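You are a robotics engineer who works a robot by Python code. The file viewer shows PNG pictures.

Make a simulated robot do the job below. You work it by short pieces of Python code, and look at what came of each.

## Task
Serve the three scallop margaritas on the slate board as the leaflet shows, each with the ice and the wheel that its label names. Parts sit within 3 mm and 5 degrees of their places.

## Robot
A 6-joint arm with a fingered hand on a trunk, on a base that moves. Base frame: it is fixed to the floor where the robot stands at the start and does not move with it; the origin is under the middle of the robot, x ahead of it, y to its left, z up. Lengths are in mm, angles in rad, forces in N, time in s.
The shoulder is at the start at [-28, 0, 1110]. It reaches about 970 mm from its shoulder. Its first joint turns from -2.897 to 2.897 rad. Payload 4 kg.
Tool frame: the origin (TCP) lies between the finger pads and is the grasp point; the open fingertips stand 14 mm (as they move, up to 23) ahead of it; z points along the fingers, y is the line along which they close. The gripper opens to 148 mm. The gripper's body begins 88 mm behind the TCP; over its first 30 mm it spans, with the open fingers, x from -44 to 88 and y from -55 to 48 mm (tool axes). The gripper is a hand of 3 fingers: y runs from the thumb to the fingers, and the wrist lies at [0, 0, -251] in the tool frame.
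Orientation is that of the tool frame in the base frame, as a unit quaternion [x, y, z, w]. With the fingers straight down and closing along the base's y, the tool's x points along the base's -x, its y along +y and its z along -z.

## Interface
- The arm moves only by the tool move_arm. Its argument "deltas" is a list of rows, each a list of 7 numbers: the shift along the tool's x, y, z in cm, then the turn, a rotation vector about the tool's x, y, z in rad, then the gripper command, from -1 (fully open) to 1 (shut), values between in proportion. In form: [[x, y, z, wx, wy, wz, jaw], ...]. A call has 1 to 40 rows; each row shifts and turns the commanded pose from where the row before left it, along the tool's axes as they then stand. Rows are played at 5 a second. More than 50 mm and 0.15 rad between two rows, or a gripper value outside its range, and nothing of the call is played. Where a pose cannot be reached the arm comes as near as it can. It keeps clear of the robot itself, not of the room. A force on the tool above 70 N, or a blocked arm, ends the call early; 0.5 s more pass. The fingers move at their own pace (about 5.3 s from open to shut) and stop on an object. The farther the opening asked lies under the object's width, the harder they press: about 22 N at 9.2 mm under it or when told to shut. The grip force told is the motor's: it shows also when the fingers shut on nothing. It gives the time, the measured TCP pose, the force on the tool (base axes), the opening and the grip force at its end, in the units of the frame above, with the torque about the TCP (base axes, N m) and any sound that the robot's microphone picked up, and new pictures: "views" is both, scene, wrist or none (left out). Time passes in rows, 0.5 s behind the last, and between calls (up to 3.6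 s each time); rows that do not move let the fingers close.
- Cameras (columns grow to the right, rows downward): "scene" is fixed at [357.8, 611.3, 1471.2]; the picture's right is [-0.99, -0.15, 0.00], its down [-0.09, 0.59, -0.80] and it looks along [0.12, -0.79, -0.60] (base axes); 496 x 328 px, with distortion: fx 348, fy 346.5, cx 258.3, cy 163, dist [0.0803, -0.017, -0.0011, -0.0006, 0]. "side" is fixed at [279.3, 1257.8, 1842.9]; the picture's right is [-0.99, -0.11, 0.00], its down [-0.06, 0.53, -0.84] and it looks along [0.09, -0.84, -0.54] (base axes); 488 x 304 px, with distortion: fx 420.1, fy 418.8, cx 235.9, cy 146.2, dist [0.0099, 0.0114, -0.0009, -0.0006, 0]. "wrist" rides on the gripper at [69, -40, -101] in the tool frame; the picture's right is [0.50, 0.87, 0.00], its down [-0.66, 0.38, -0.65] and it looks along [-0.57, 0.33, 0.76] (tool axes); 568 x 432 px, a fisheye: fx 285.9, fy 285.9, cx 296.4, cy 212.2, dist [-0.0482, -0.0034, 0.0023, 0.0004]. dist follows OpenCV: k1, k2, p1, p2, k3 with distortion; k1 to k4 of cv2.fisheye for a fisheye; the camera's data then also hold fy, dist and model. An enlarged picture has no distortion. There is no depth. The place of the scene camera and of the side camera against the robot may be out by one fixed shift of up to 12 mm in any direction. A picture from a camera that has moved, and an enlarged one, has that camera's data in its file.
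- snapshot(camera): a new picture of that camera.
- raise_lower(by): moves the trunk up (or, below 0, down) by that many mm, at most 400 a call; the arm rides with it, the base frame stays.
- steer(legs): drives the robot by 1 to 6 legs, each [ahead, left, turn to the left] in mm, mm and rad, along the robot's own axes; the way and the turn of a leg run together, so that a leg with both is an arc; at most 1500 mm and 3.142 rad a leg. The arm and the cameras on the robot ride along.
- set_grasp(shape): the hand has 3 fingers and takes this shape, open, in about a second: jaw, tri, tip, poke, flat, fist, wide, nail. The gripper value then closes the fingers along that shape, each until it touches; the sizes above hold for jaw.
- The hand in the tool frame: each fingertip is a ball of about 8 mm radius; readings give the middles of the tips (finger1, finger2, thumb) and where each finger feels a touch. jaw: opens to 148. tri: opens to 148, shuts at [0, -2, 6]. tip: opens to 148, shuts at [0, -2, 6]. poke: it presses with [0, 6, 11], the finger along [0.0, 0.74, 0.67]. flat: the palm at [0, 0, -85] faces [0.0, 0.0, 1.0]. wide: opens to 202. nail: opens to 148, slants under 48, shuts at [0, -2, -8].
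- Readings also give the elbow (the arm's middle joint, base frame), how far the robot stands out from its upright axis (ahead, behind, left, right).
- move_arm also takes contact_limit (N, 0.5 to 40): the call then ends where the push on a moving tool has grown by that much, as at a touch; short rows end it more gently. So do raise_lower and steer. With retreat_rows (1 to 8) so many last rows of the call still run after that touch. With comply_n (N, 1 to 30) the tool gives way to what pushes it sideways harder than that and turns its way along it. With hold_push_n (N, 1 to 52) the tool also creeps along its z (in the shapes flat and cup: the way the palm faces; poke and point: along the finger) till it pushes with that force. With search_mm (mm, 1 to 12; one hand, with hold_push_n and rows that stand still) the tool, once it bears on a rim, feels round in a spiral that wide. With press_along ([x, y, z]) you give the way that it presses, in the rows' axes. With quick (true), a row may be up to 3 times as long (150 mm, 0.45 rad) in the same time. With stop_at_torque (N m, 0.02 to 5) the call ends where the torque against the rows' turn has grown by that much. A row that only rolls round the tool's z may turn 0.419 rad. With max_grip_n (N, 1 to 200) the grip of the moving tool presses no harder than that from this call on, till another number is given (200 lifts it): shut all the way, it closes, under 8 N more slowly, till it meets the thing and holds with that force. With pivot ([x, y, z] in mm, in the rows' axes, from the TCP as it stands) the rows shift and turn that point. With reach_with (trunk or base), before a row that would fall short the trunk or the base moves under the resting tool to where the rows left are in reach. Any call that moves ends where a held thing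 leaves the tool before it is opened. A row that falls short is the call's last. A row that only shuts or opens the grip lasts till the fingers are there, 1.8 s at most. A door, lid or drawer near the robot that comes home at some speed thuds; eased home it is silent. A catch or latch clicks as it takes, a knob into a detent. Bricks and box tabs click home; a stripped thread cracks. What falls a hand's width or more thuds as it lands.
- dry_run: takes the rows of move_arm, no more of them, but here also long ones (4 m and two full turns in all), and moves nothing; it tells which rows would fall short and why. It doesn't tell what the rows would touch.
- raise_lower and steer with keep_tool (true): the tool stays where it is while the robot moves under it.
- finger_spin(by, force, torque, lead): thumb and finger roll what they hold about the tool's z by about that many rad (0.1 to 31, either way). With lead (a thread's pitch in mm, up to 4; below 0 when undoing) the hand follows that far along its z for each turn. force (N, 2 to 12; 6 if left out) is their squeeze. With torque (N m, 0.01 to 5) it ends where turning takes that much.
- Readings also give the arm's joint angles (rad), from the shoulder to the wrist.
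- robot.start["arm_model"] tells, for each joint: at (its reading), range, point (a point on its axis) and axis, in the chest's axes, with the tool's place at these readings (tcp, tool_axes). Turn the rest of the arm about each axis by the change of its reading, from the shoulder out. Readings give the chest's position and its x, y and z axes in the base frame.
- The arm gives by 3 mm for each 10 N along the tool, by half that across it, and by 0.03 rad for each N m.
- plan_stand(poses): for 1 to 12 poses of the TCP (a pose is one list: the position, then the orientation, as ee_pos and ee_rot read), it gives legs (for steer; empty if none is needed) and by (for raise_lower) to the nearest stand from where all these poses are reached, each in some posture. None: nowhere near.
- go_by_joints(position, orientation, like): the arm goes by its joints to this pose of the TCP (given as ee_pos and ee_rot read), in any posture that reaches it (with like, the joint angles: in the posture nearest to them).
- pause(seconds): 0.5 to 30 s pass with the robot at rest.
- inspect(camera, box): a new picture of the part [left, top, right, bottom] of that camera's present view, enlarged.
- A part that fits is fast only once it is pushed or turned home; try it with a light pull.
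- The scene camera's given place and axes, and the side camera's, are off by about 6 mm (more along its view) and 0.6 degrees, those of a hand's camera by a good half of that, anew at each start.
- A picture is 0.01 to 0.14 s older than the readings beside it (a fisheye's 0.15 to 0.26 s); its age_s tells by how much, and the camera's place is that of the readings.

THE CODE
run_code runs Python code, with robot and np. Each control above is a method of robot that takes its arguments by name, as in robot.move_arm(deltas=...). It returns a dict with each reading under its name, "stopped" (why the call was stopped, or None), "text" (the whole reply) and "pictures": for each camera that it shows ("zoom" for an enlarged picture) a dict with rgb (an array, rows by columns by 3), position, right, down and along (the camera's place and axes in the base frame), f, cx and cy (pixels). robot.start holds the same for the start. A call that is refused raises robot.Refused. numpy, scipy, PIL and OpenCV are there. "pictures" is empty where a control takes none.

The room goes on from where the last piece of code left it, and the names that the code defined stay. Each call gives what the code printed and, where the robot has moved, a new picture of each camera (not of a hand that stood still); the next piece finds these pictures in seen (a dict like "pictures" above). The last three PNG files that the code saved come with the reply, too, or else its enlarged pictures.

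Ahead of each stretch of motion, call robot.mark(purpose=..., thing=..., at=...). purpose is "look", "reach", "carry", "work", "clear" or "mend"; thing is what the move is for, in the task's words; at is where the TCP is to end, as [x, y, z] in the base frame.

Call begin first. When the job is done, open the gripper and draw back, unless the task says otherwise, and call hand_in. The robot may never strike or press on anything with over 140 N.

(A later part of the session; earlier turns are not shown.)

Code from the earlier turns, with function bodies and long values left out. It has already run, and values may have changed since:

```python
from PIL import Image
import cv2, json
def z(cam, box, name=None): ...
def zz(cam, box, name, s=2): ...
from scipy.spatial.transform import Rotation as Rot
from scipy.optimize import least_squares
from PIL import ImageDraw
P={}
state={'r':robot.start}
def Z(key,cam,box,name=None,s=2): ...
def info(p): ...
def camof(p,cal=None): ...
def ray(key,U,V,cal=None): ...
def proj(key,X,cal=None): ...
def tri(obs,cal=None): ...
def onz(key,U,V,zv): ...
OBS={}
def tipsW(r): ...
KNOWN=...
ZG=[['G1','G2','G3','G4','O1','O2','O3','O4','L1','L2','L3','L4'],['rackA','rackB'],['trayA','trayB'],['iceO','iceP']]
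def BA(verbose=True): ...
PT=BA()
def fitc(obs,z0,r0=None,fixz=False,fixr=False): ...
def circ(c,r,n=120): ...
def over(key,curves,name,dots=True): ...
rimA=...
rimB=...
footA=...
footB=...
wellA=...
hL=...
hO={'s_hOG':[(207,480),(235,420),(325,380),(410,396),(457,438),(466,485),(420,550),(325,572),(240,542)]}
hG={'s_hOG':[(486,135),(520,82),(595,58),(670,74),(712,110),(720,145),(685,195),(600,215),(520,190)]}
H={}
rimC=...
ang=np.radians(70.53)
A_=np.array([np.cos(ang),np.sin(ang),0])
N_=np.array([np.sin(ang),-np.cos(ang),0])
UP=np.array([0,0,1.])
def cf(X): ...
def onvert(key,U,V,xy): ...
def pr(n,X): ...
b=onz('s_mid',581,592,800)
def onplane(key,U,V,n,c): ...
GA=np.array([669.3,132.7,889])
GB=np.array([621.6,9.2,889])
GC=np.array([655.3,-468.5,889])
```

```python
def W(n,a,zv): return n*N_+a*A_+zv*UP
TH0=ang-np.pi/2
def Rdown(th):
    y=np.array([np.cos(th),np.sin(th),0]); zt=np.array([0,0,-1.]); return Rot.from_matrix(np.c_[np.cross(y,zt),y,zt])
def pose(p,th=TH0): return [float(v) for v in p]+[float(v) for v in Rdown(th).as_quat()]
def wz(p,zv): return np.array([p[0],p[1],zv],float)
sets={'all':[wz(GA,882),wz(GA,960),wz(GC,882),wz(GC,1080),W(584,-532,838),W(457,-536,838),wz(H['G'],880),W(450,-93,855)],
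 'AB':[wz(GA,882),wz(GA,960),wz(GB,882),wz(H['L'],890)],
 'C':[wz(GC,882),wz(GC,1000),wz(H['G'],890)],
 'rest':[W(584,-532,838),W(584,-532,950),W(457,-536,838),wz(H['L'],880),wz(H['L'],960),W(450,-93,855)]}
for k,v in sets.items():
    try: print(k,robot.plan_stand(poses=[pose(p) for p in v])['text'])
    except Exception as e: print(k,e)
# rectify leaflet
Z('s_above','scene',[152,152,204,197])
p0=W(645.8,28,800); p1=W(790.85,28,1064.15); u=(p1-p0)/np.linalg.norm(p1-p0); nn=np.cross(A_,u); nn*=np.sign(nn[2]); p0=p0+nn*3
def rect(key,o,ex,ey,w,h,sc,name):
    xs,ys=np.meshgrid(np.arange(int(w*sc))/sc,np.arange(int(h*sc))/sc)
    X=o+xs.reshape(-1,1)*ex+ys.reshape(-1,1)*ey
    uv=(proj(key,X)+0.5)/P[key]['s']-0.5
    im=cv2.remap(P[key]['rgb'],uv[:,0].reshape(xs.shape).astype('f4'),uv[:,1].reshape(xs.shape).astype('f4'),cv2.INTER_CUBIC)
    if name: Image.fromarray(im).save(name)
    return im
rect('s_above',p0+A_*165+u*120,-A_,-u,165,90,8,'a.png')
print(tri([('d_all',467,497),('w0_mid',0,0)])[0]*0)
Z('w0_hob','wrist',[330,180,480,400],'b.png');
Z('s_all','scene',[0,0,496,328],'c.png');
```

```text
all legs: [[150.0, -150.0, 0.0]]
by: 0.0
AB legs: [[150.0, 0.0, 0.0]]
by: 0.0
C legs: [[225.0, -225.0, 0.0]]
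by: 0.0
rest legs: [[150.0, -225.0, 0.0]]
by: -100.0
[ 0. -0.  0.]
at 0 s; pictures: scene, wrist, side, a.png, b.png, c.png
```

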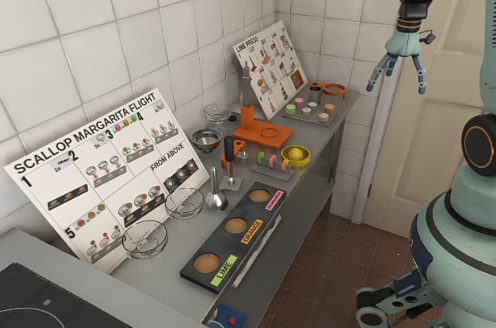

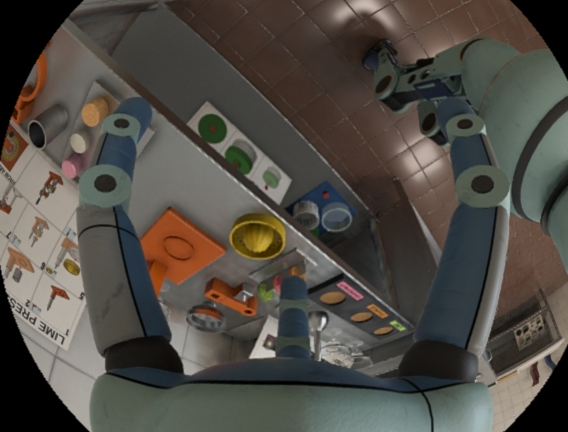

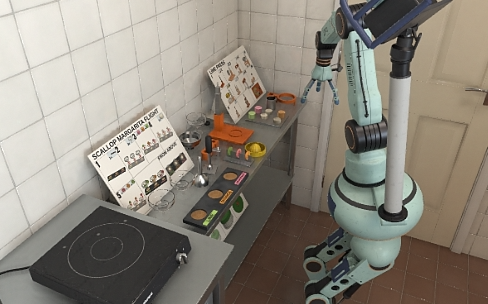

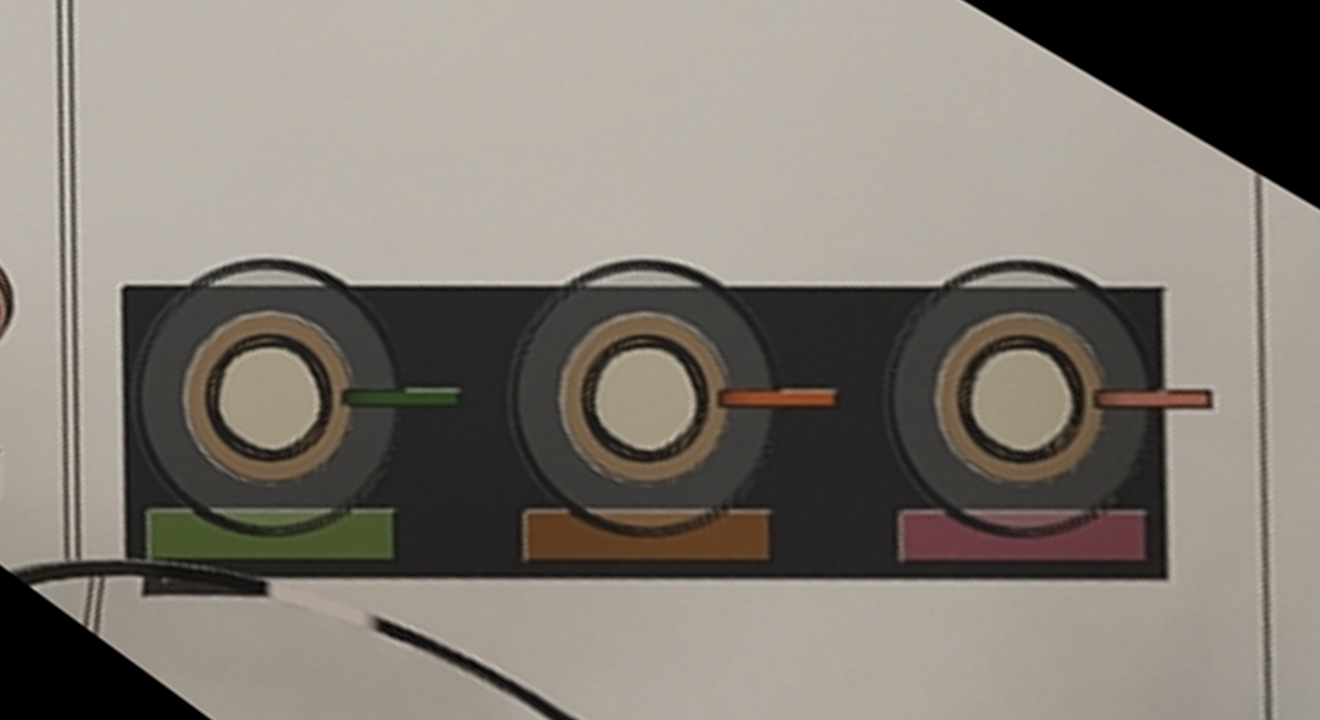

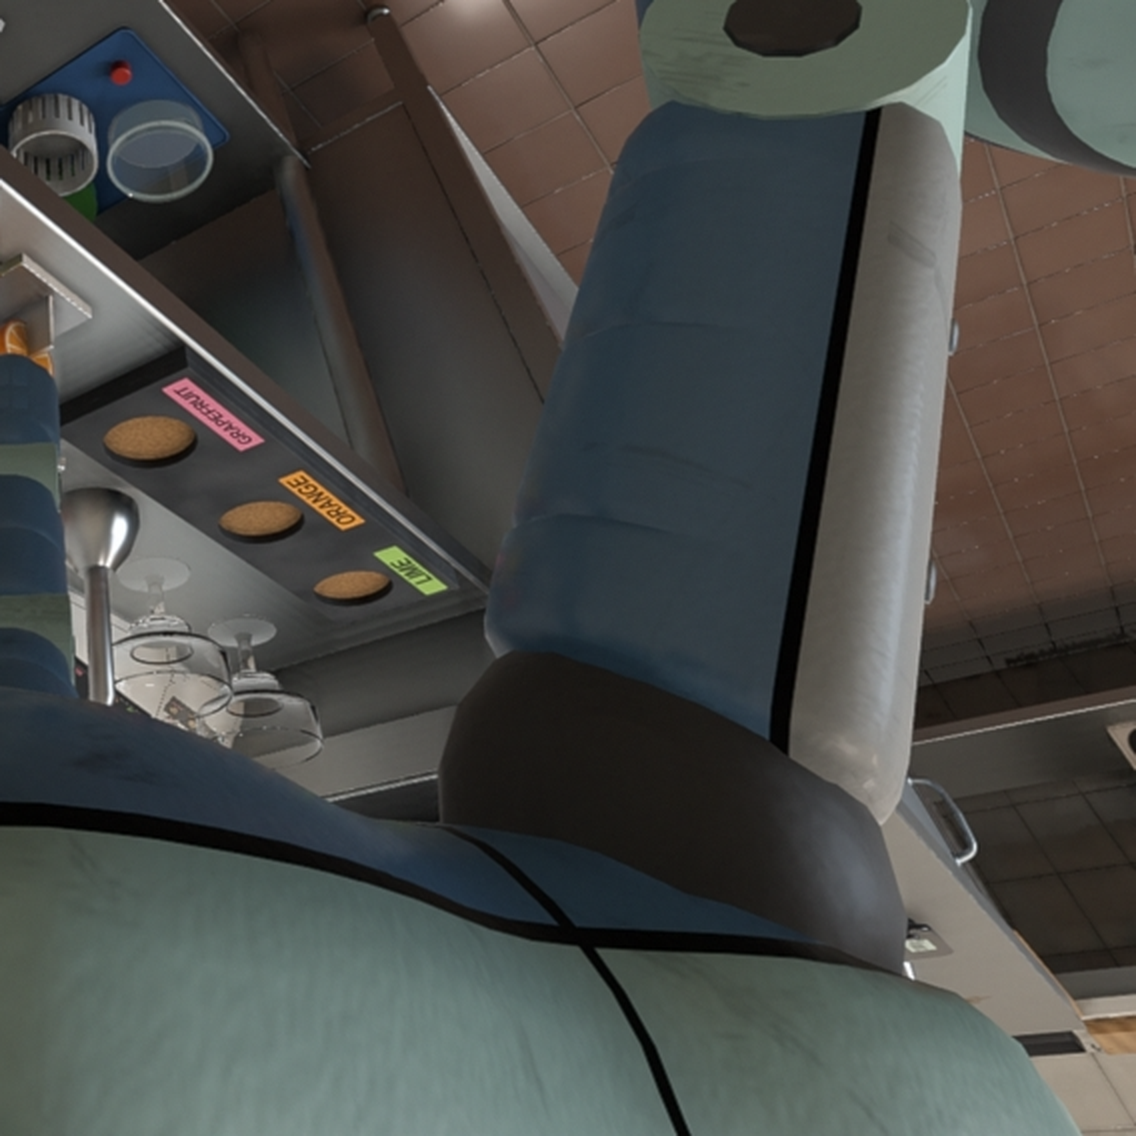

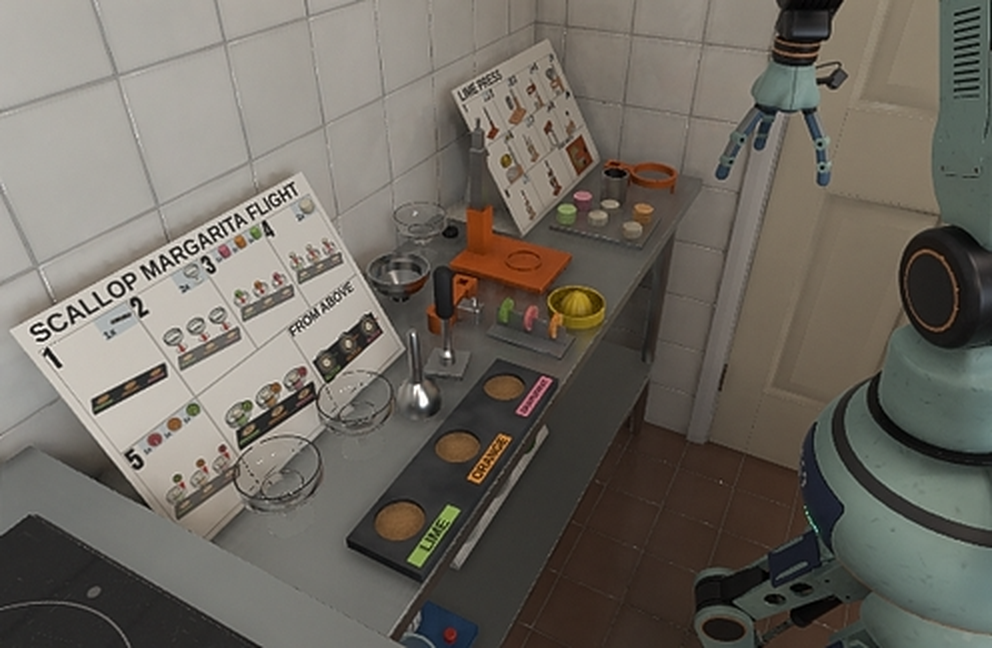

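```python
Z('d_knee','side',[190,190,420,304],'a.png');
Z('s_knee','scene',[200,190,470,328],'b.png');
Z('w0_knee','wrist',[150,0,490,260],'c.png');
```

```text
at 0 s; pictures: a.png, b.png, c.png
```

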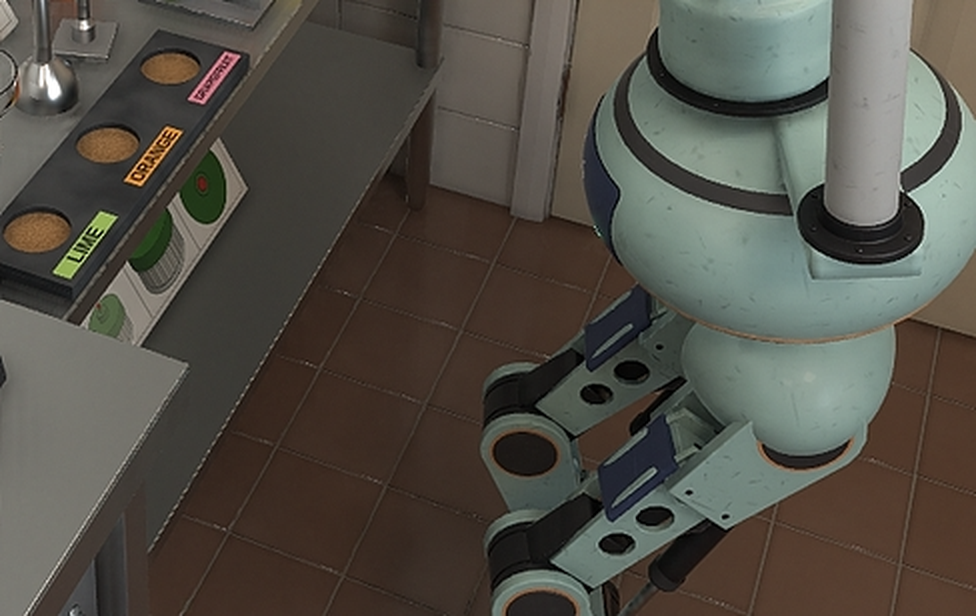

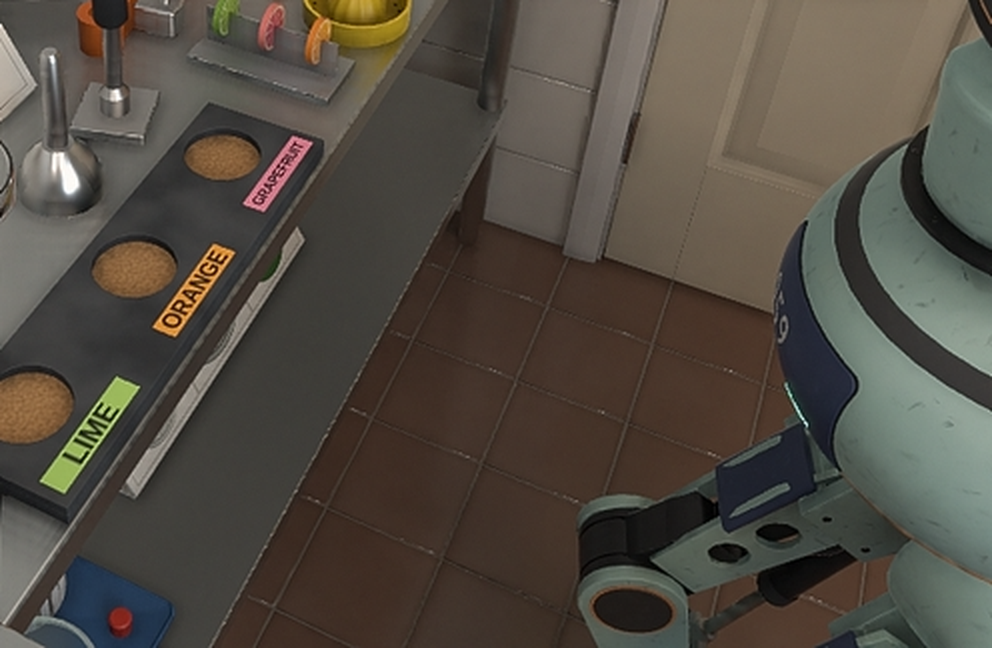

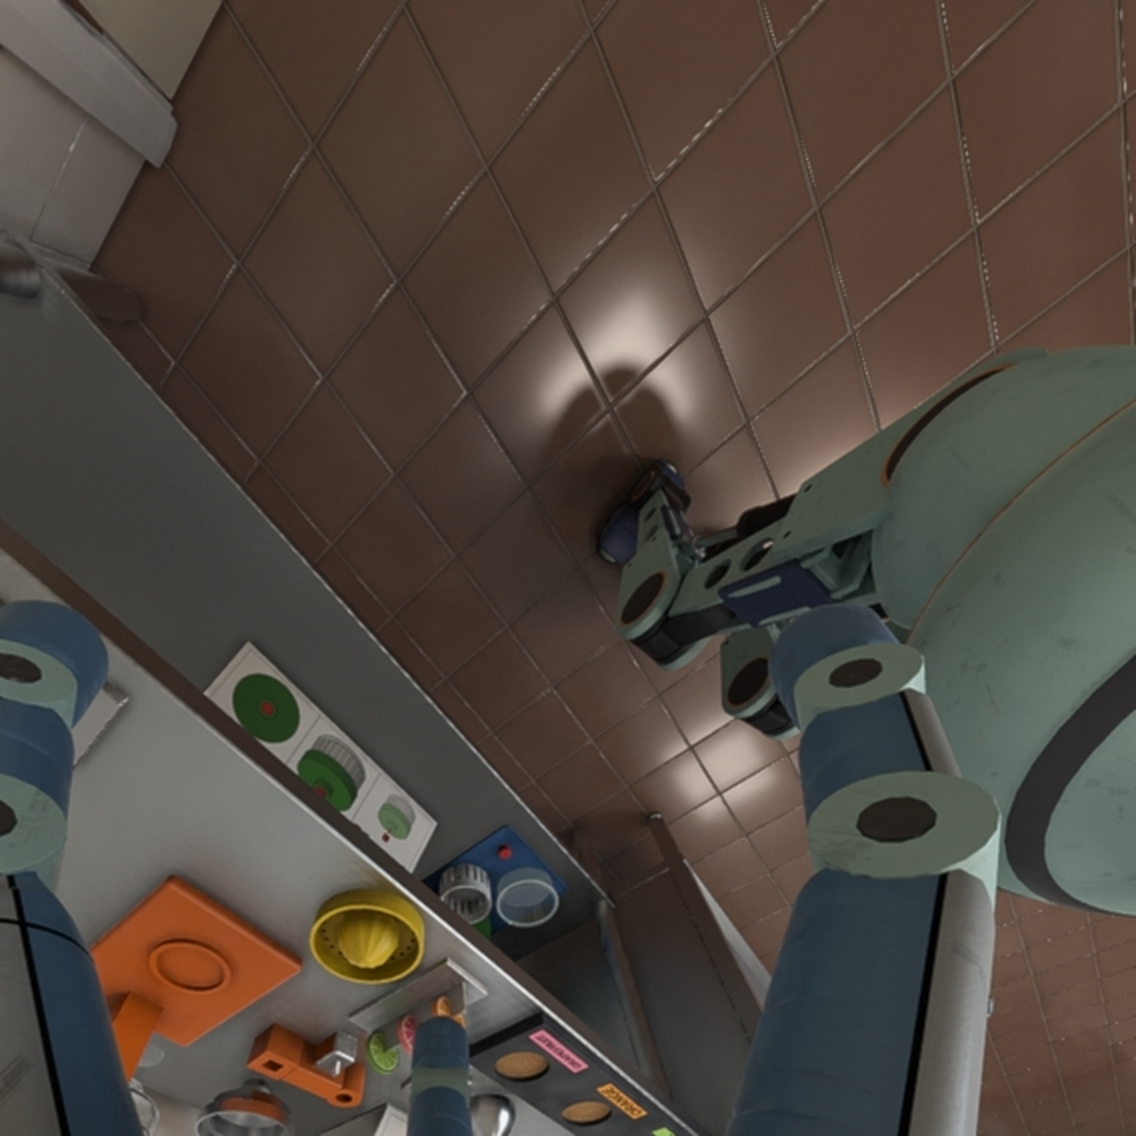

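```python
def pt(n,obs):
    X,e=tri(obs); pr(n,X); print('    err',e); return X
pt('shelf corner',[('s_knee',506,101),('d_knee',443,59),('w0_knee',5,232)])
pt('red knob',[('s_knee',121,615),('w0_knee',504,855)])
pt('leaf3 corner',[('s_knee',304,240),('d_knee',247,190),('w0_knee',249,643)])
pt('leaf3 corner2',[('s_knee',135,497),('w0_knee',437,823)])
pt('blue corner',[('s_knee',173,604),('w0_knee',505,827)])
pt('knee R in',[('s_knee',633,607),('d_knee',525,453)])
pt('knee R mid',[('s_knee',622,565),('d_knee',523,420),('w0_knee',662,615)])
pr('hob leg',onz('w0_knee',655,818,0))
pt('hob corner',[('s_all',34,447),('d_all',167,394)])
pt('hob plate',[('s_all',30,514),('d_all',199,415)])
AM=robot.start['arm_model']
def fk(q):
    T=np.eye(4); pts=[]
    for i in range(7):
        p=np.array(AM['point'][i]); pts.append((T@np.r_[p,1])[:3])
        if i==2: continue
        Rm=Rot.from_rotvec(np.array(AM['axis'][i])*(q[i]-AM['at'][i])).as_matrix()
        M=np.eye(4);M[:3,:3]=Rm;M[:3,3]=p-Rm@p;T=T@M
    return (T@np.r_[AM['tcp'],1])[:3],T[:3,:3]@np.array(AM['tool_axes']).T,np.array(pts)
def ik(p,Rw,cp,cR,q0):
    pl=cR.T@(p-cp);Rl=cR.T@Rw.as_matrix()
    idx=[0,1,3,4,5,6]
    def res(x):
        q=np.zeros(7);q[idx]=x;t,R_,_=fk(q)
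        return np.r_[t-pl,200*Rot.from_matrix(R_@Rl.T).as_rotvec()]
    s=least_squares(res,np.array(q0)[idx]);q=np.zeros(7);q[idx]=s.x
    return q,np.linalg.norm(s.fun)
cp0=np.array(robot.start['chest position']);cR0=np.array(robot.start['chest axes']).T
print(cR0@fk(AM['at'])[0]+cp0)
def chest(n,a,h):
    Rz=Rot.from_euler('z',h).as_matrix(); return W(n,a,0)+Rz@cp0,Rz@cR0
tg={'A':wz(GA,882),'C':wz(GC,882),'Chi':wz(GC,1000),'iceP':W(584,-532,838),'hG':wz(H['G'],880),'hL':wz(H['L'],880),'wO':W(450,-93,855)}
for st in [(191,-91,0),(130,-100,TH0),(160,-100,TH0),(190,-100,TH0)]:
    print(st)
    for k,p in tg.items():
        q,e=ik(p,Rdown(TH0),*chest(*st),[0,.8,0,1.3,0,1,0]); print('  ',k,q,round(e,1))
```

```text
shelf corner [ 145.5  -906.22  269.33]  counter frame [ 439.24 -805.9   269.33]
    err [1.79 1.1  0.76]
red knob     [535.3  -33.43 304.68]  counter frame [515.83 146.9  304.68]
    err [1.43 1.43]
leaf3 corner [ 409.81 -563.53  286.51]  counter frame [ 574.21 -394.71  286.51]
    err [1.2  0.97 0.67]
leaf3 corner2 [ 548.33 -170.86  285.91]  counter frame [573.92  21.67 285.91]
    err [0.06 0.06]
blue corner  [490.51 -60.02 289.11]  counter frame [482.46 106.91 289.11]
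    err [1.23 1.23]
knee R in    [ 77.45 -63.04 379.63]  counter frame [ 94.03 -33.62 379.63]
    err [0.99 0.99]
knee R mid   [  77.82 -108.97  375.14]  counter frame [109.69 -76.8  375.14]
    err [3.27 2.25 2.55]
hob leg      [444.08 368.05   0.  ]  counter frame [296.   495.02   0.  ]
hob corner   [944.47 149.91 895.23]  counter frame [840.5  456.14 895.23]
    err [0.49 0.49]
hob plate    [820.88 280.78 967.07]  counter frame [680.35 538.34 967.07]
    err [0.5 0.5]
[  99.73 -410.3  1047.3 ]
(191, -91, 0)
   A [-0.48  0.77  0.    1.32 -0.08  0.93  0.87] 0.0
   C [ 0.55  0.79  0.    1.28  0.09  0.94 -0.26] 0.0
   Chi [ 0.56  0.65  0.    1.2   0.08  1.17 -0.25] 0.0
   iceP [ 1.14  0.88  0.    1.39  0.18  0.82 -0.92] 0.0
   hG [-0.11  0.24  0.    2.4  -0.05  0.36  0.49] 0.0
   hL [-0.6   0.54  0.    1.82 -0.13  0.66  1.04] 0.0
   wO [ 0.32  0.27  0.    2.54  0.23  0.2  -0.2 ] 0.0
(130, -100, np.float64(-0.3398156053632959))
   A [-0.76  0.92  0.    1.05 -0.11  1.06  0.81] 0.0
   C [ 0.18  0.97  0.    0.88  0.03  1.15 -0.19] 0.0
   Chi [ 0.19  0.86  0.    0.75  0.03  1.39 -0.19] 0.0
   iceP [ 0.73  0.95  0.    1.14  0.12  0.95 -0.8 ] 0.0
   hG [-0.38  0.34  0.    2.21 -0.12  0.46  0.49] 0.0
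   hL [-0.85  0.64  0.    1.66 -0.16  0.75  0.96] 0.0
   wO [-0.02  0.33  0.    2.35 -0.01  0.31  0.03] 0.0
(160, -100, np.float64(-0.3398156053632959))
   A [-0.79  0.86  0.    1.19 -0.12  0.99  0.85] 0.0
   C [ 0.19  0.86  0.    1.1   0.03  1.04 -0.21] 0.0
   Chi [ 0.2   0.74  0.    0.99  0.03  1.27 -0.2 ] 0.0
   iceP [ 0.76  0.89  0.    1.27  0.13  0.88 -0.84] 0.0
   hG [-0.42  0.3   0.    2.3  -0.15  0.41  0.55] 0.0
   hL [-0.89  0.61  0.    1.74 -0.18  0.71  1.02] 0.0
   wO [-0.02  0.3   0.    2.45 -0.01  0.25  0.03] 0.0
(190, -100, np.float64(-0.3398156053632959))
   A [-0.82  0.81  0.    1.31 -0.13  0.93  0.9 ] 0.0
   C [ 0.2   0.78  0.    1.27  0.04  0.95 -0.22] 0.0
   Chi [ 0.21  0.64  0.    1.18  0.03  1.18 -0.22] 0.0
   iceP [ 0.8   0.84  0.    1.38  0.14  0.82 -0.89] 0.0
   hG [-0.45  0.26  0.    2.39 -0.18  0.37  0.62] 0.0
   hL [-0.94  0.58  0.    1.82 -0.19  0.67  1.08] 0.0
   wO [-0.02  0.26  0.    2.54 -0.02  0.2   0.04] 0.0
at 0 s; pictures: none, as the robot has not moved
```

```python
def show(r):
    state['r']=r
    Rm=Rot.from_quat(r['ee_rot']).as_matrix()
    print('t',r['t'],'stopped',r['stopped'],'| pos',r['ee_pos'],'cf',cf(r['ee_pos']),'yaw-TH0 %.2f'%np.degrees(np.arctan2(Rm[1,1],Rm[0,1])-TH0),'tilt',np.degrees(Rm[:2,2]))
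    print('  F',r['contact_force'],'M',r['moment'],'gap',r['finger_gap'],'grip',r['gripper_force'],'tips',r['fingertips'])
    ex=[k for k in r if k not in robot.start]
    print('  q',r['joint angles'],{k:r[k] for k in ex})
    return r
def jaw(g): return float(np.clip(1-2*g/148,-1,1))
def cur():
    r=state['r']; return np.array(r['ee_pos'],float),Rot.from_quat(r['ee_rot'])
def rounded(pts,rad):
    pts=[np.array(p,float) for p in pts]; out=[pts[0]]; idx=[0.]
    rad=np.broadcast_to(rad,(len(pts),))
    for i in range(1,len(pts)-1):
        a,b,c=pts[i-1:i+2]; l1=np.linalg.norm(b-a); l2=np.linalg.norm(c-b)
        r1=min(rad[i],l1*(0.5 if i>1 else 0.9)); r2=min(rad[i],l2*(0.5 if i<len(pts)-2 else 0.9))
        p0=b+(a-b)/l1*r1; p2=b+(c-b)/l2*r2
        for t in np.linspace(0,1,15):
            out.append((1-t)**2*p0+2*t*(1-t)*b+t*t*p2); idx.append((1-t)**2*(i-r1/l1)+2*t*(1-t)*i+t*t*(i+r2/l2))
    out.append(pts[-1]); idx.append(len(pts)-1.)
    return np.array(out),np.array(idx)
def plan(wps,R1,g0,g1=None,rad=40,vmax=42,v0=8,v1=6,acc=8,turn=None,grip=None):
    """rows along rounded waypoints; turn/grip = (from,to) in waypoint index"""
    p0,R0=cur(); g1=g0 if g1 is None else g1
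    if not isinstance(R1,Rot): R1=Rdown(R1)
    C,I=rounded([p0]+list(wps),rad); S=np.r_[0,np.cumsum(np.linalg.norm(np.diff(C,axis=0),axis=1))]; L=S[-1]
    rv=(R0.inv()*R1).as_rotvec()
    def frac(s,rg):
        a,b=(0,L) if rg is None else np.interp(rg,I,S); x=np.clip((s-a)/(b-a),0,1); return .5*x+.5*x*x*(3-2*x)
    ss=np.linspace(0,L,2000)
    v=np.minimum(np.minimum(np.sqrt(v0**2+2*acc*ss),np.sqrt(v1**2+2*acc*(L-ss))),vmax)
    w=np.gradient(frac(ss,turn),ss)*np.linalg.norm(rv); v=np.minimum(v,0.135/np.maximum(w,1e-9))
    ds=ss[1]
    for i in range(1,len(v)): v[i]=min(v[i],np.sqrt(v[i-1]**2+2*acc*ds))
    for i in range(len(v)-2,-1,-1): v[i]=min(v[i],np.sqrt(v[i+1]**2+2*acc*ds))
    t=np.r_[0,np.cumsum(ds/(.5*(v[1:]+v[:-1])))]; n=int(np.ceil(t[-1])); sk=np.interp(np.linspace(0,t[-1],n+1),t,ss)
    rows=[];pp,Rp=p0,R0;tr=[]
    for s in sk[1:]:
        p=np.array([np.interp(s,S,C[:,j]) for j in range(3)]); Rn=R0*Rot.from_rotvec(rv*frac(s,turn)); g=g0+(g1-g0)*frac(s,grip)
        rows.append([float(x) for x in np.r_[Rp.inv().apply(p-pp)/10,(Rp.inv()*Rn).as_rotvec(),jaw(g)]]); pp,Rp=p,Rn; tr.append((p,Rn,g))
    state['traj']=tr
    return rows
def mark(purpose,thing,at): robot.mark(purpose=purpose,thing=thing,at=[round(float(v),1) for v in at])
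mark('reach','margarita glass',np.array(robot.start['ee_pos'])+[112,-138,0])
r=show(robot.steer(legs=[[112,-138,0]])); print(r['text'])
```

```text
t 1.7 stopped None | pos [213.1, -549.8, 1047.3] cf [ 384.17 -447.33 1047.3 ] yaw-TH0 109.47 tilt [-0.11  0.11]
  F [0.7, -0.7, 0.0] M [0.02, 0.06, -0.02] gap 148.1 grip 0.0 tips [[71.1, 40.9, 6.1], [-70.6, 40.9, 5.9], [-0.1, -81.5, 6.0]]
  q [1.335, 0.197, 0.0, 1.941, 0.173, 0.977, -3.0] {}
t: 1.7
ee_pos: [213.1, -549.8, 1047.3]
ee_rot: [0.0, 1.0, 0.001, -0.001]
contact_force: [0.7, -0.7, 0.0]
moment: [0.02, 0.06, -0.02]
finger_gap: 148.1
gripper_force: 0.0
shape: jaw
fingertips: [[71.1, 40.9, 6.1], [-70.6, 40.9, 5.9], [-0.1, -81.5, 6.0]]
joint angles: [1.335, 0.197, 0.0, 1.941, 0.173, 0.977, -3.0]
elbow: [161.4, -249.3, 1460.5]
trunk travel left (down, up): [-261.0, 56.0]
robot x, y, heading: [114.0, -140.2, 0.0]
stands out: [260.0, 286.0, 356.0, 503.0]
chest position: [55.7, -140.0, 1115.0]
chest axes: [[0.9891, -0.0023, -0.1474], [0.0025, 1.0, 0.0014], [0.1474, -0.0018, 0.9891]]
at 2 s; pictures: scene, wrist, side
```

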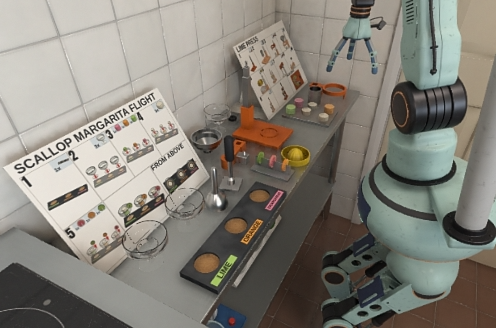

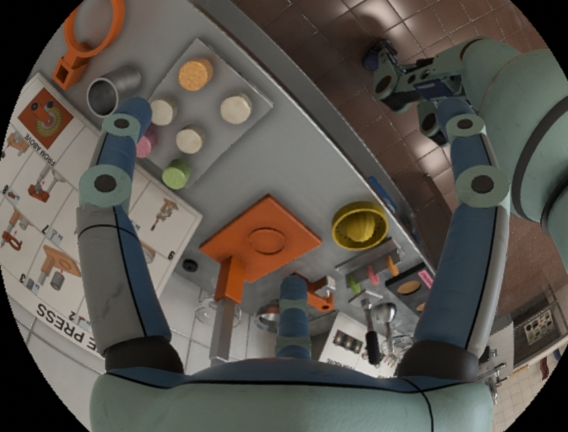

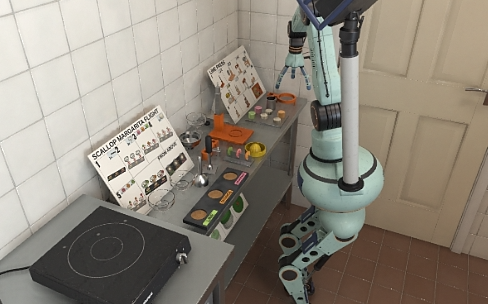

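```python
Z('w1_tray','wrist',[125,35,280,195],'a.png');
Z('w1_gC','wrist',[180,265,260,345],'b.png');
Z('w1_rack','wrist',[330,220,435,325],'c.png');
```

```text
at 2 s; pictures: a.png, b.png, c.png
```

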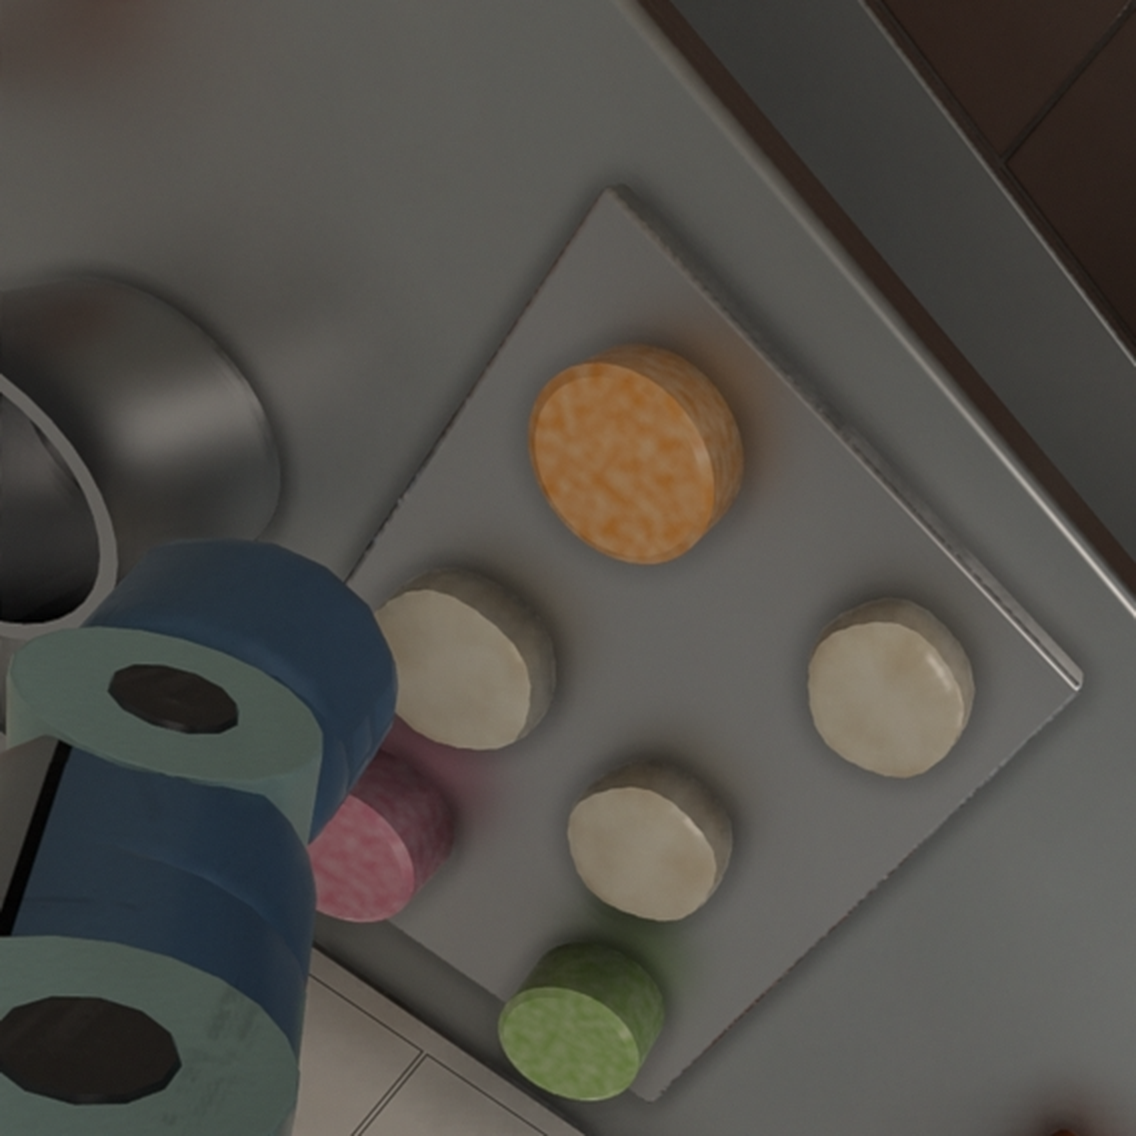

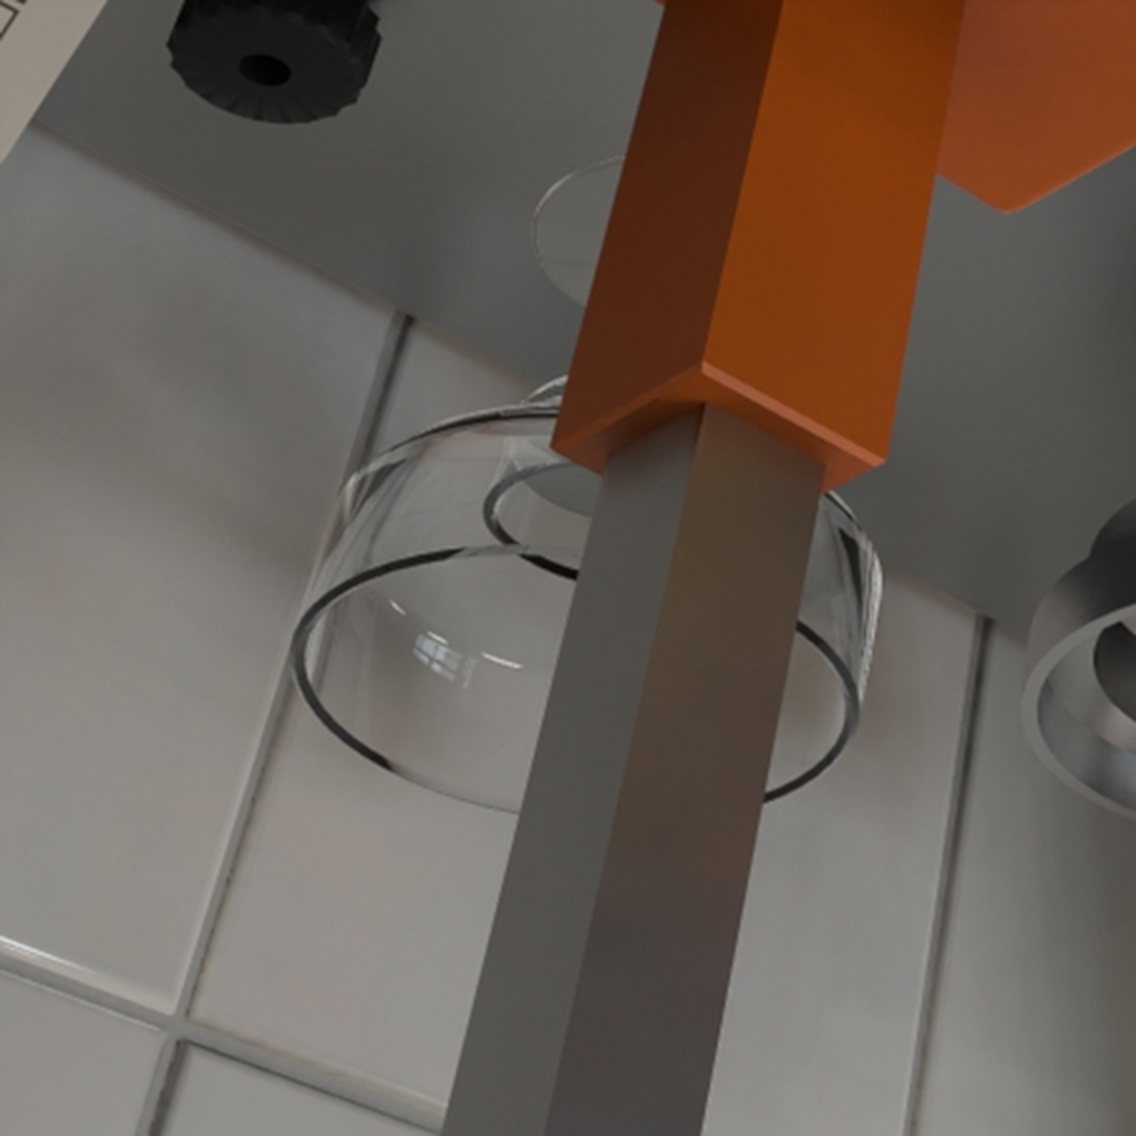

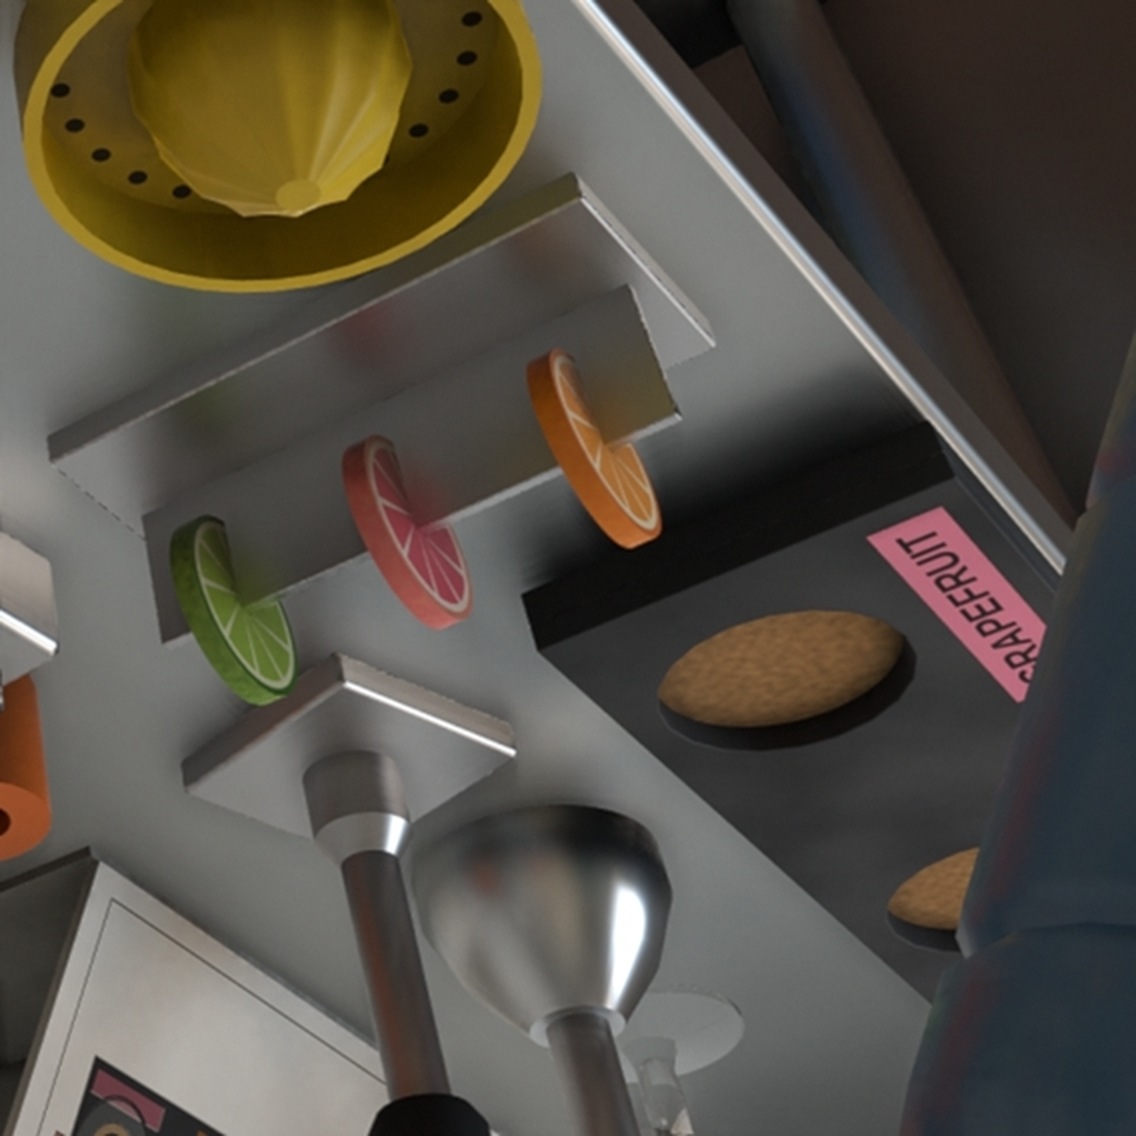

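```python
def add(key,d):
    for n,uv in d.items(): OBS.setdefault(n,[]).append((key,*uv))
add('w1_rack',{'G1':(867,538),'G2':(942,507),'G4':(1022,703),'fin_end':(679,417),'rackA':(714,345),'rackB':(581,196),'reamer':(297,194),'wG':(243,605),'wP':(416,526),'wO':(607,445),'rackC':(51,461)})
add('w0_rack',{'wG':(410,695),'rackC':(203,497)})
add('s_wh1',{'wG':(402,286),'wP':(741,386)})
add('s_rack',{'wO':(656,319)})
OBS['trayA']=[('s_tray',637,543)]
add('w1_tray',{'trayA':(1078,687),'trayB':(609,190),'iceO':(622,463),'sc1':(449,670),'sc2':(643,854),'sc3':(886,700),'iceG':(569,1044),'trayC':(652,1102)})
add('s_tray',{'sc2':(403,371),'sc3':(590,434),'iceG':(237,340),'trayC':(143,430)})
add('w1_gC',{'nut':(265,70),'colA':(885,461)})
add('s_gC',{'nut':(752,328)})
add('s_g3',{'colA':(701,203)})
ZG[1]=['rackA','rackB','rackC'];ZG[2]=['trayA','trayB','trayC'];ZG[3]=['iceO','iceP','iceG'];ZG.append(['sc1','sc2','sc3'])
PT=BA()
rimC['w1_gC']=[(298,660),(330,596),(400,565),(460,552),(820,645),(853,705),(830,755),(780,792),(385,765),(320,710)]
print(fitc(rimC,889),fitc(rimA,889),fitc(rimB,889))
for uv in [(410,317),(985,617),(40,125)]: pr('wall',onz('w1_gC',*uv,800))
pr('colA',PT['colA'])
```

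```text
scene [  0.35  18.3  -30.15] [ 0.73  0.18 -0.13]
side [ -1.7   12.76 -47.38] [ 0.05 -0.21 -0.02]
wrist [-6.03 -3.02 -7.49] [ 0.43  0.37 -0.47]
G1 [ 408.91 -135.4   809.81] [0.32 0.15 0.39 0.12]
G2 [ 392.41 -129.9   809.89] [0.65 0.34 0.05 0.36]
G3 [420.29 -47.49 809.84] [0.61 0.33 0.4 ]
G4 [436.81 -52.06 809.83] [0.38 0.51 0.17 0.32]
O1 [451.81  -9.42 809.88] [0.23 0.28 0.51]
O2 [435.7   -4.87 809.92] [0.31 0.13 0.19]
O3 [463.97  79.12 809.82] [0.04 0.22 0.26]
O4 [480.54  73.8  809.84] [0.17 0.13 0.18]
L1 [495.49 116.89 809.86] [0.35 0.49 0.59]
L2 [478.59 121.77 809.9 ] [0.31 0.07 0.35]
L3 [506.77 204.6  809.84] [0.31 0.14 0.22]
L4 [523.76 199.03 809.87] [0.12 0.16 0.23]
fin_end [ 381.74 -229.78  832.82] [0.08 0.12 0.09]
rackA [ 386.64 -200.22  797.27] [0.11 0.14 0.07]
rackB [ 366.99 -256.97  797.21] [0.06 0.3  0.29]
pin [ 539.11 -289.63  832.33] [0.24 0.24]
reamer [ 371.89 -335.23  830.58] [0.19 0.23 0.18]
trayA [ 259.97 -563.58  800.01] [0.17 0.17]
trayB [ 218.55 -694.25  800.01] [0.09 0.06 0.08]
iceO [ 257.85 -672.29  827.78] [0.33 0.29 0.24]
iceP [ 383.55 -712.09  827.79] [0.11 0.11]
sc1 [ 325.61 -697.77  820.58] [0.28 0.57 0.43]
wG [ 476.99 -264.76  832.29] [0.25 0.4  0.34]
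wP [ 436.23 -251.12  832.19] [0.15 0.15]
wO [ 396.11 -235.46  832.24] [0.04 0.04]
rackC [ 491.79 -300.84  797.22] [0.14 0.14]
sc2 [ 349.01 -644.39  820.61] [0.09 0.09]
sc3 [ 279.28 -604.59  820.62] [0.02 0.02]
iceG [ 412.32 -645.54  827.83] [0.26 0.26]
trayC [ 444.35 -621.18  800.03] [0.35 0.35]
nut [ 638.52 -563.44  805.93] [0.08 0.08]
colA [ 553.06 -467.44  897.45] [0.14 0.14]
(array([ 673.94, -476.05,  880.84,   46.93]), 0.38) (array([681.65, 149.85, 880.98,  46.89]), 0.46) (array([633.69,  21.74, 880.94,  46.76]), 0.43)
wall         [ 709.13 -516.86  800.  ]  counter frame [ 840.86 -250.94  800.  ]
wall         [ 757.25 -373.85  800.  ]  counter frame [ 838.55 -100.07  800.  ]
wall         [ 683.61 -593.57  800.  ]  counter frame [ 842.36 -331.77  800.  ]
colA         [ 553.06 -467.44  897.45]  counter frame [ 677.24 -256.37  897.45]
at 2 s; pictures: none, as the robot has not moved
```

```python
Z('s_hand1','scene',[318,20,390,85],'a.png')
Z('d_hand1','side',[270,45,318,92],'b.png')
Z('w1_full','wrist',[80,60,520,400],'c.png')
T1=tipsW(state['r'])
CAL0={'scene':np.r_[2.36,4.56,.13,np.radians([.44,.6,.09])],'side':np.r_[.39,.8,2.16,np.radians([-.07,-.02,.36])],'wrist':np.r_[-.24,-.13,.81,np.radians([.2,0,-.18])]}
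for k in ['s_hand1','d_hand1','w1_full']: print(k,proj(k,T1).ravel(),proj(k,T1,CAL0).ravel())
for k,X,uv,_ in KNOWN: print(k,proj(k,X),uv)
for k in ['w0_rack','w1_rack']:
    p=P[k];Rr=Rot.from_quat(p['ee_rot']); print(Rr.inv().apply(p['position']-p['ee_pos']),[list(np.round(Rr.inv().apply(p[a]),4)) for a in ['right','down','along']])
```

```text
s_hand1 [698.33 515.15 261.25 489.87 455.55 377.2 ] [693.26 510.99 245.22 485.63 442.68 368.51]
d_hand1 [678.54 568.06 276.41 550.36 474.81 423.63] [673.11 565.62 260.58 549.87 462.58 418.07]
w1_full [820.72 369.19 559.89 616.18 320.46 366.95] [823.59 343.91 551.15 613.16 283.48 345.49]
s_hand [[611.62 558.11]] (619, 559)
s_hand [[302.37 537.98]] (299, 539)
s_hand [[417.36 450.71]] (417, 449)
d_hand [[572.3  544.09]] (577, 544)
d_hand [[324.4  532.02]] (320, 534)
d_hand [[436.14 449.26]] (435, 448)
[  69.2  -38.9 -100.4] [[np.float64(0.4984), np.float64(0.867), np.float64(-0.0004)], [np.float64(-0.6561), np.float64(0.3769), np.float64(-0.6538)], [np.float64(-0.5667), np.float64(0.3262), np.float64(0.7566)]]
[  69.5   -40.6  -101.74] [[np.float64(0.4977), np.float64(0.8673), np.float64(0.0001)], [np.float64(-0.656), np.float64(0.3766), np.float64(-0.6542)], [np.float64(-0.5674), np.float64(0.3256), np.float64(0.7563)]]
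at 2 s; pictures: a.png, b.png, c.png
```

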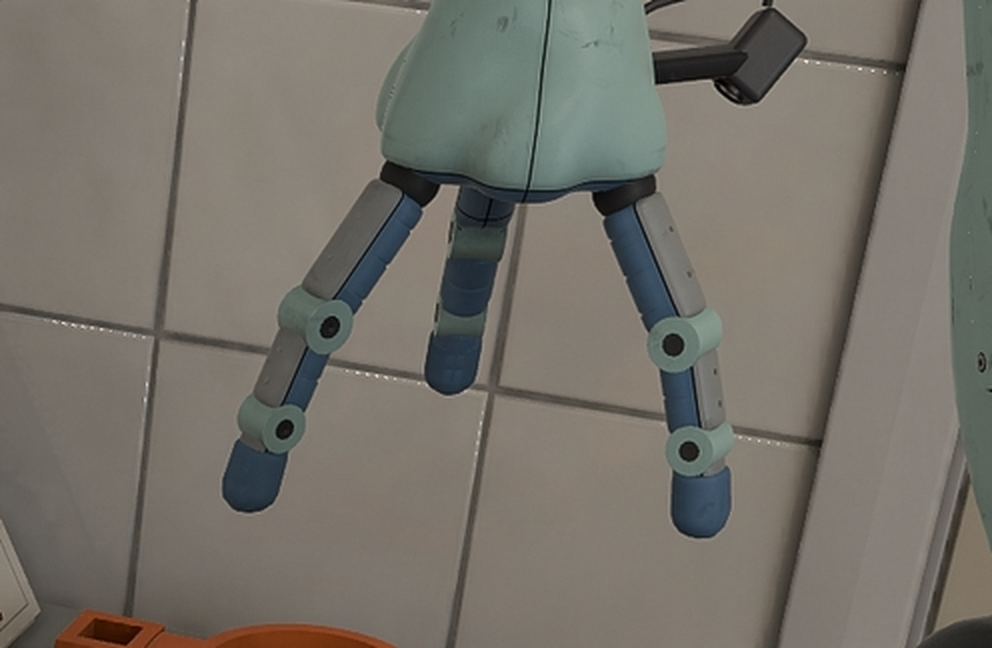

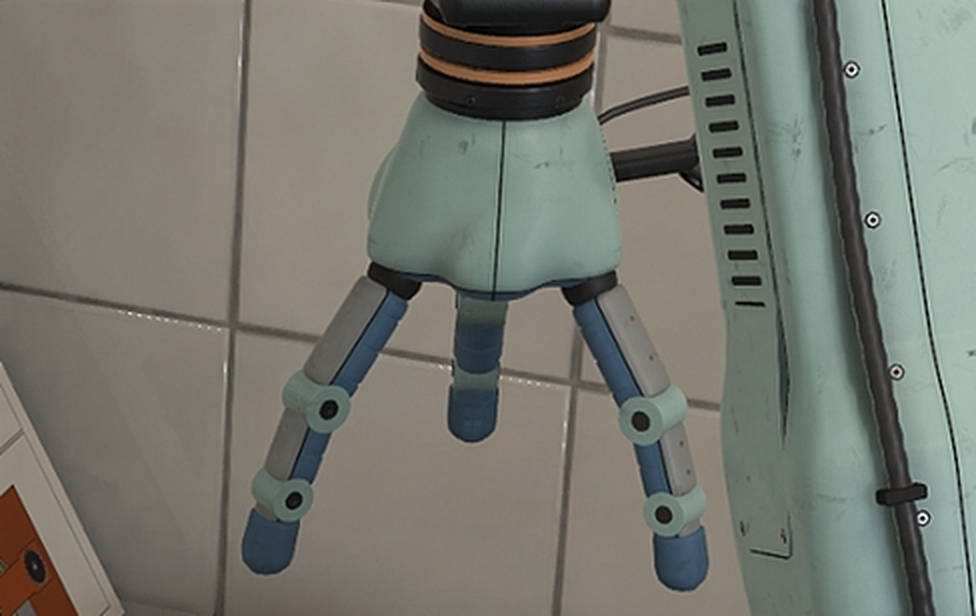

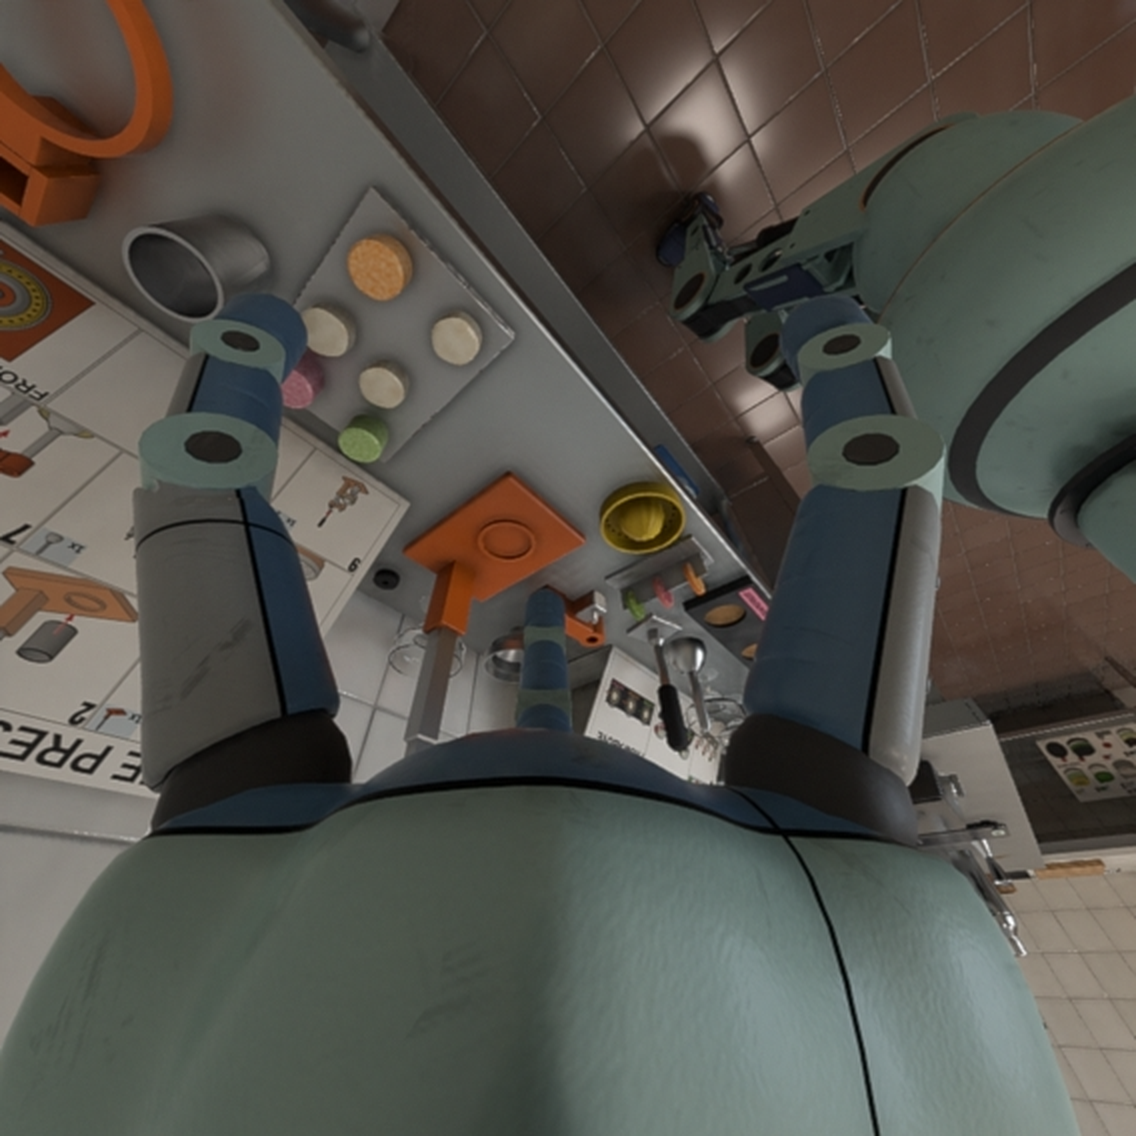

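```python
Z('w1_t0','wrist',[425,85,495,155],'a.png',s=1.5)
Z('w1_t1','wrist',[270,265,320,315],'b.png',s=1.5)
Z('w1_t2','wrist',[95,85,165,155],'c.png',s=1.5)
for i in range(3): print(proj('w1_t%d'%i,T1[i],CAL0))
```

```text
[[319.56 505.52]]
[[460.34 427.37]]
[[601.85 516.31]]
at 2 s; pictures: a.png, b.png, c.png
```

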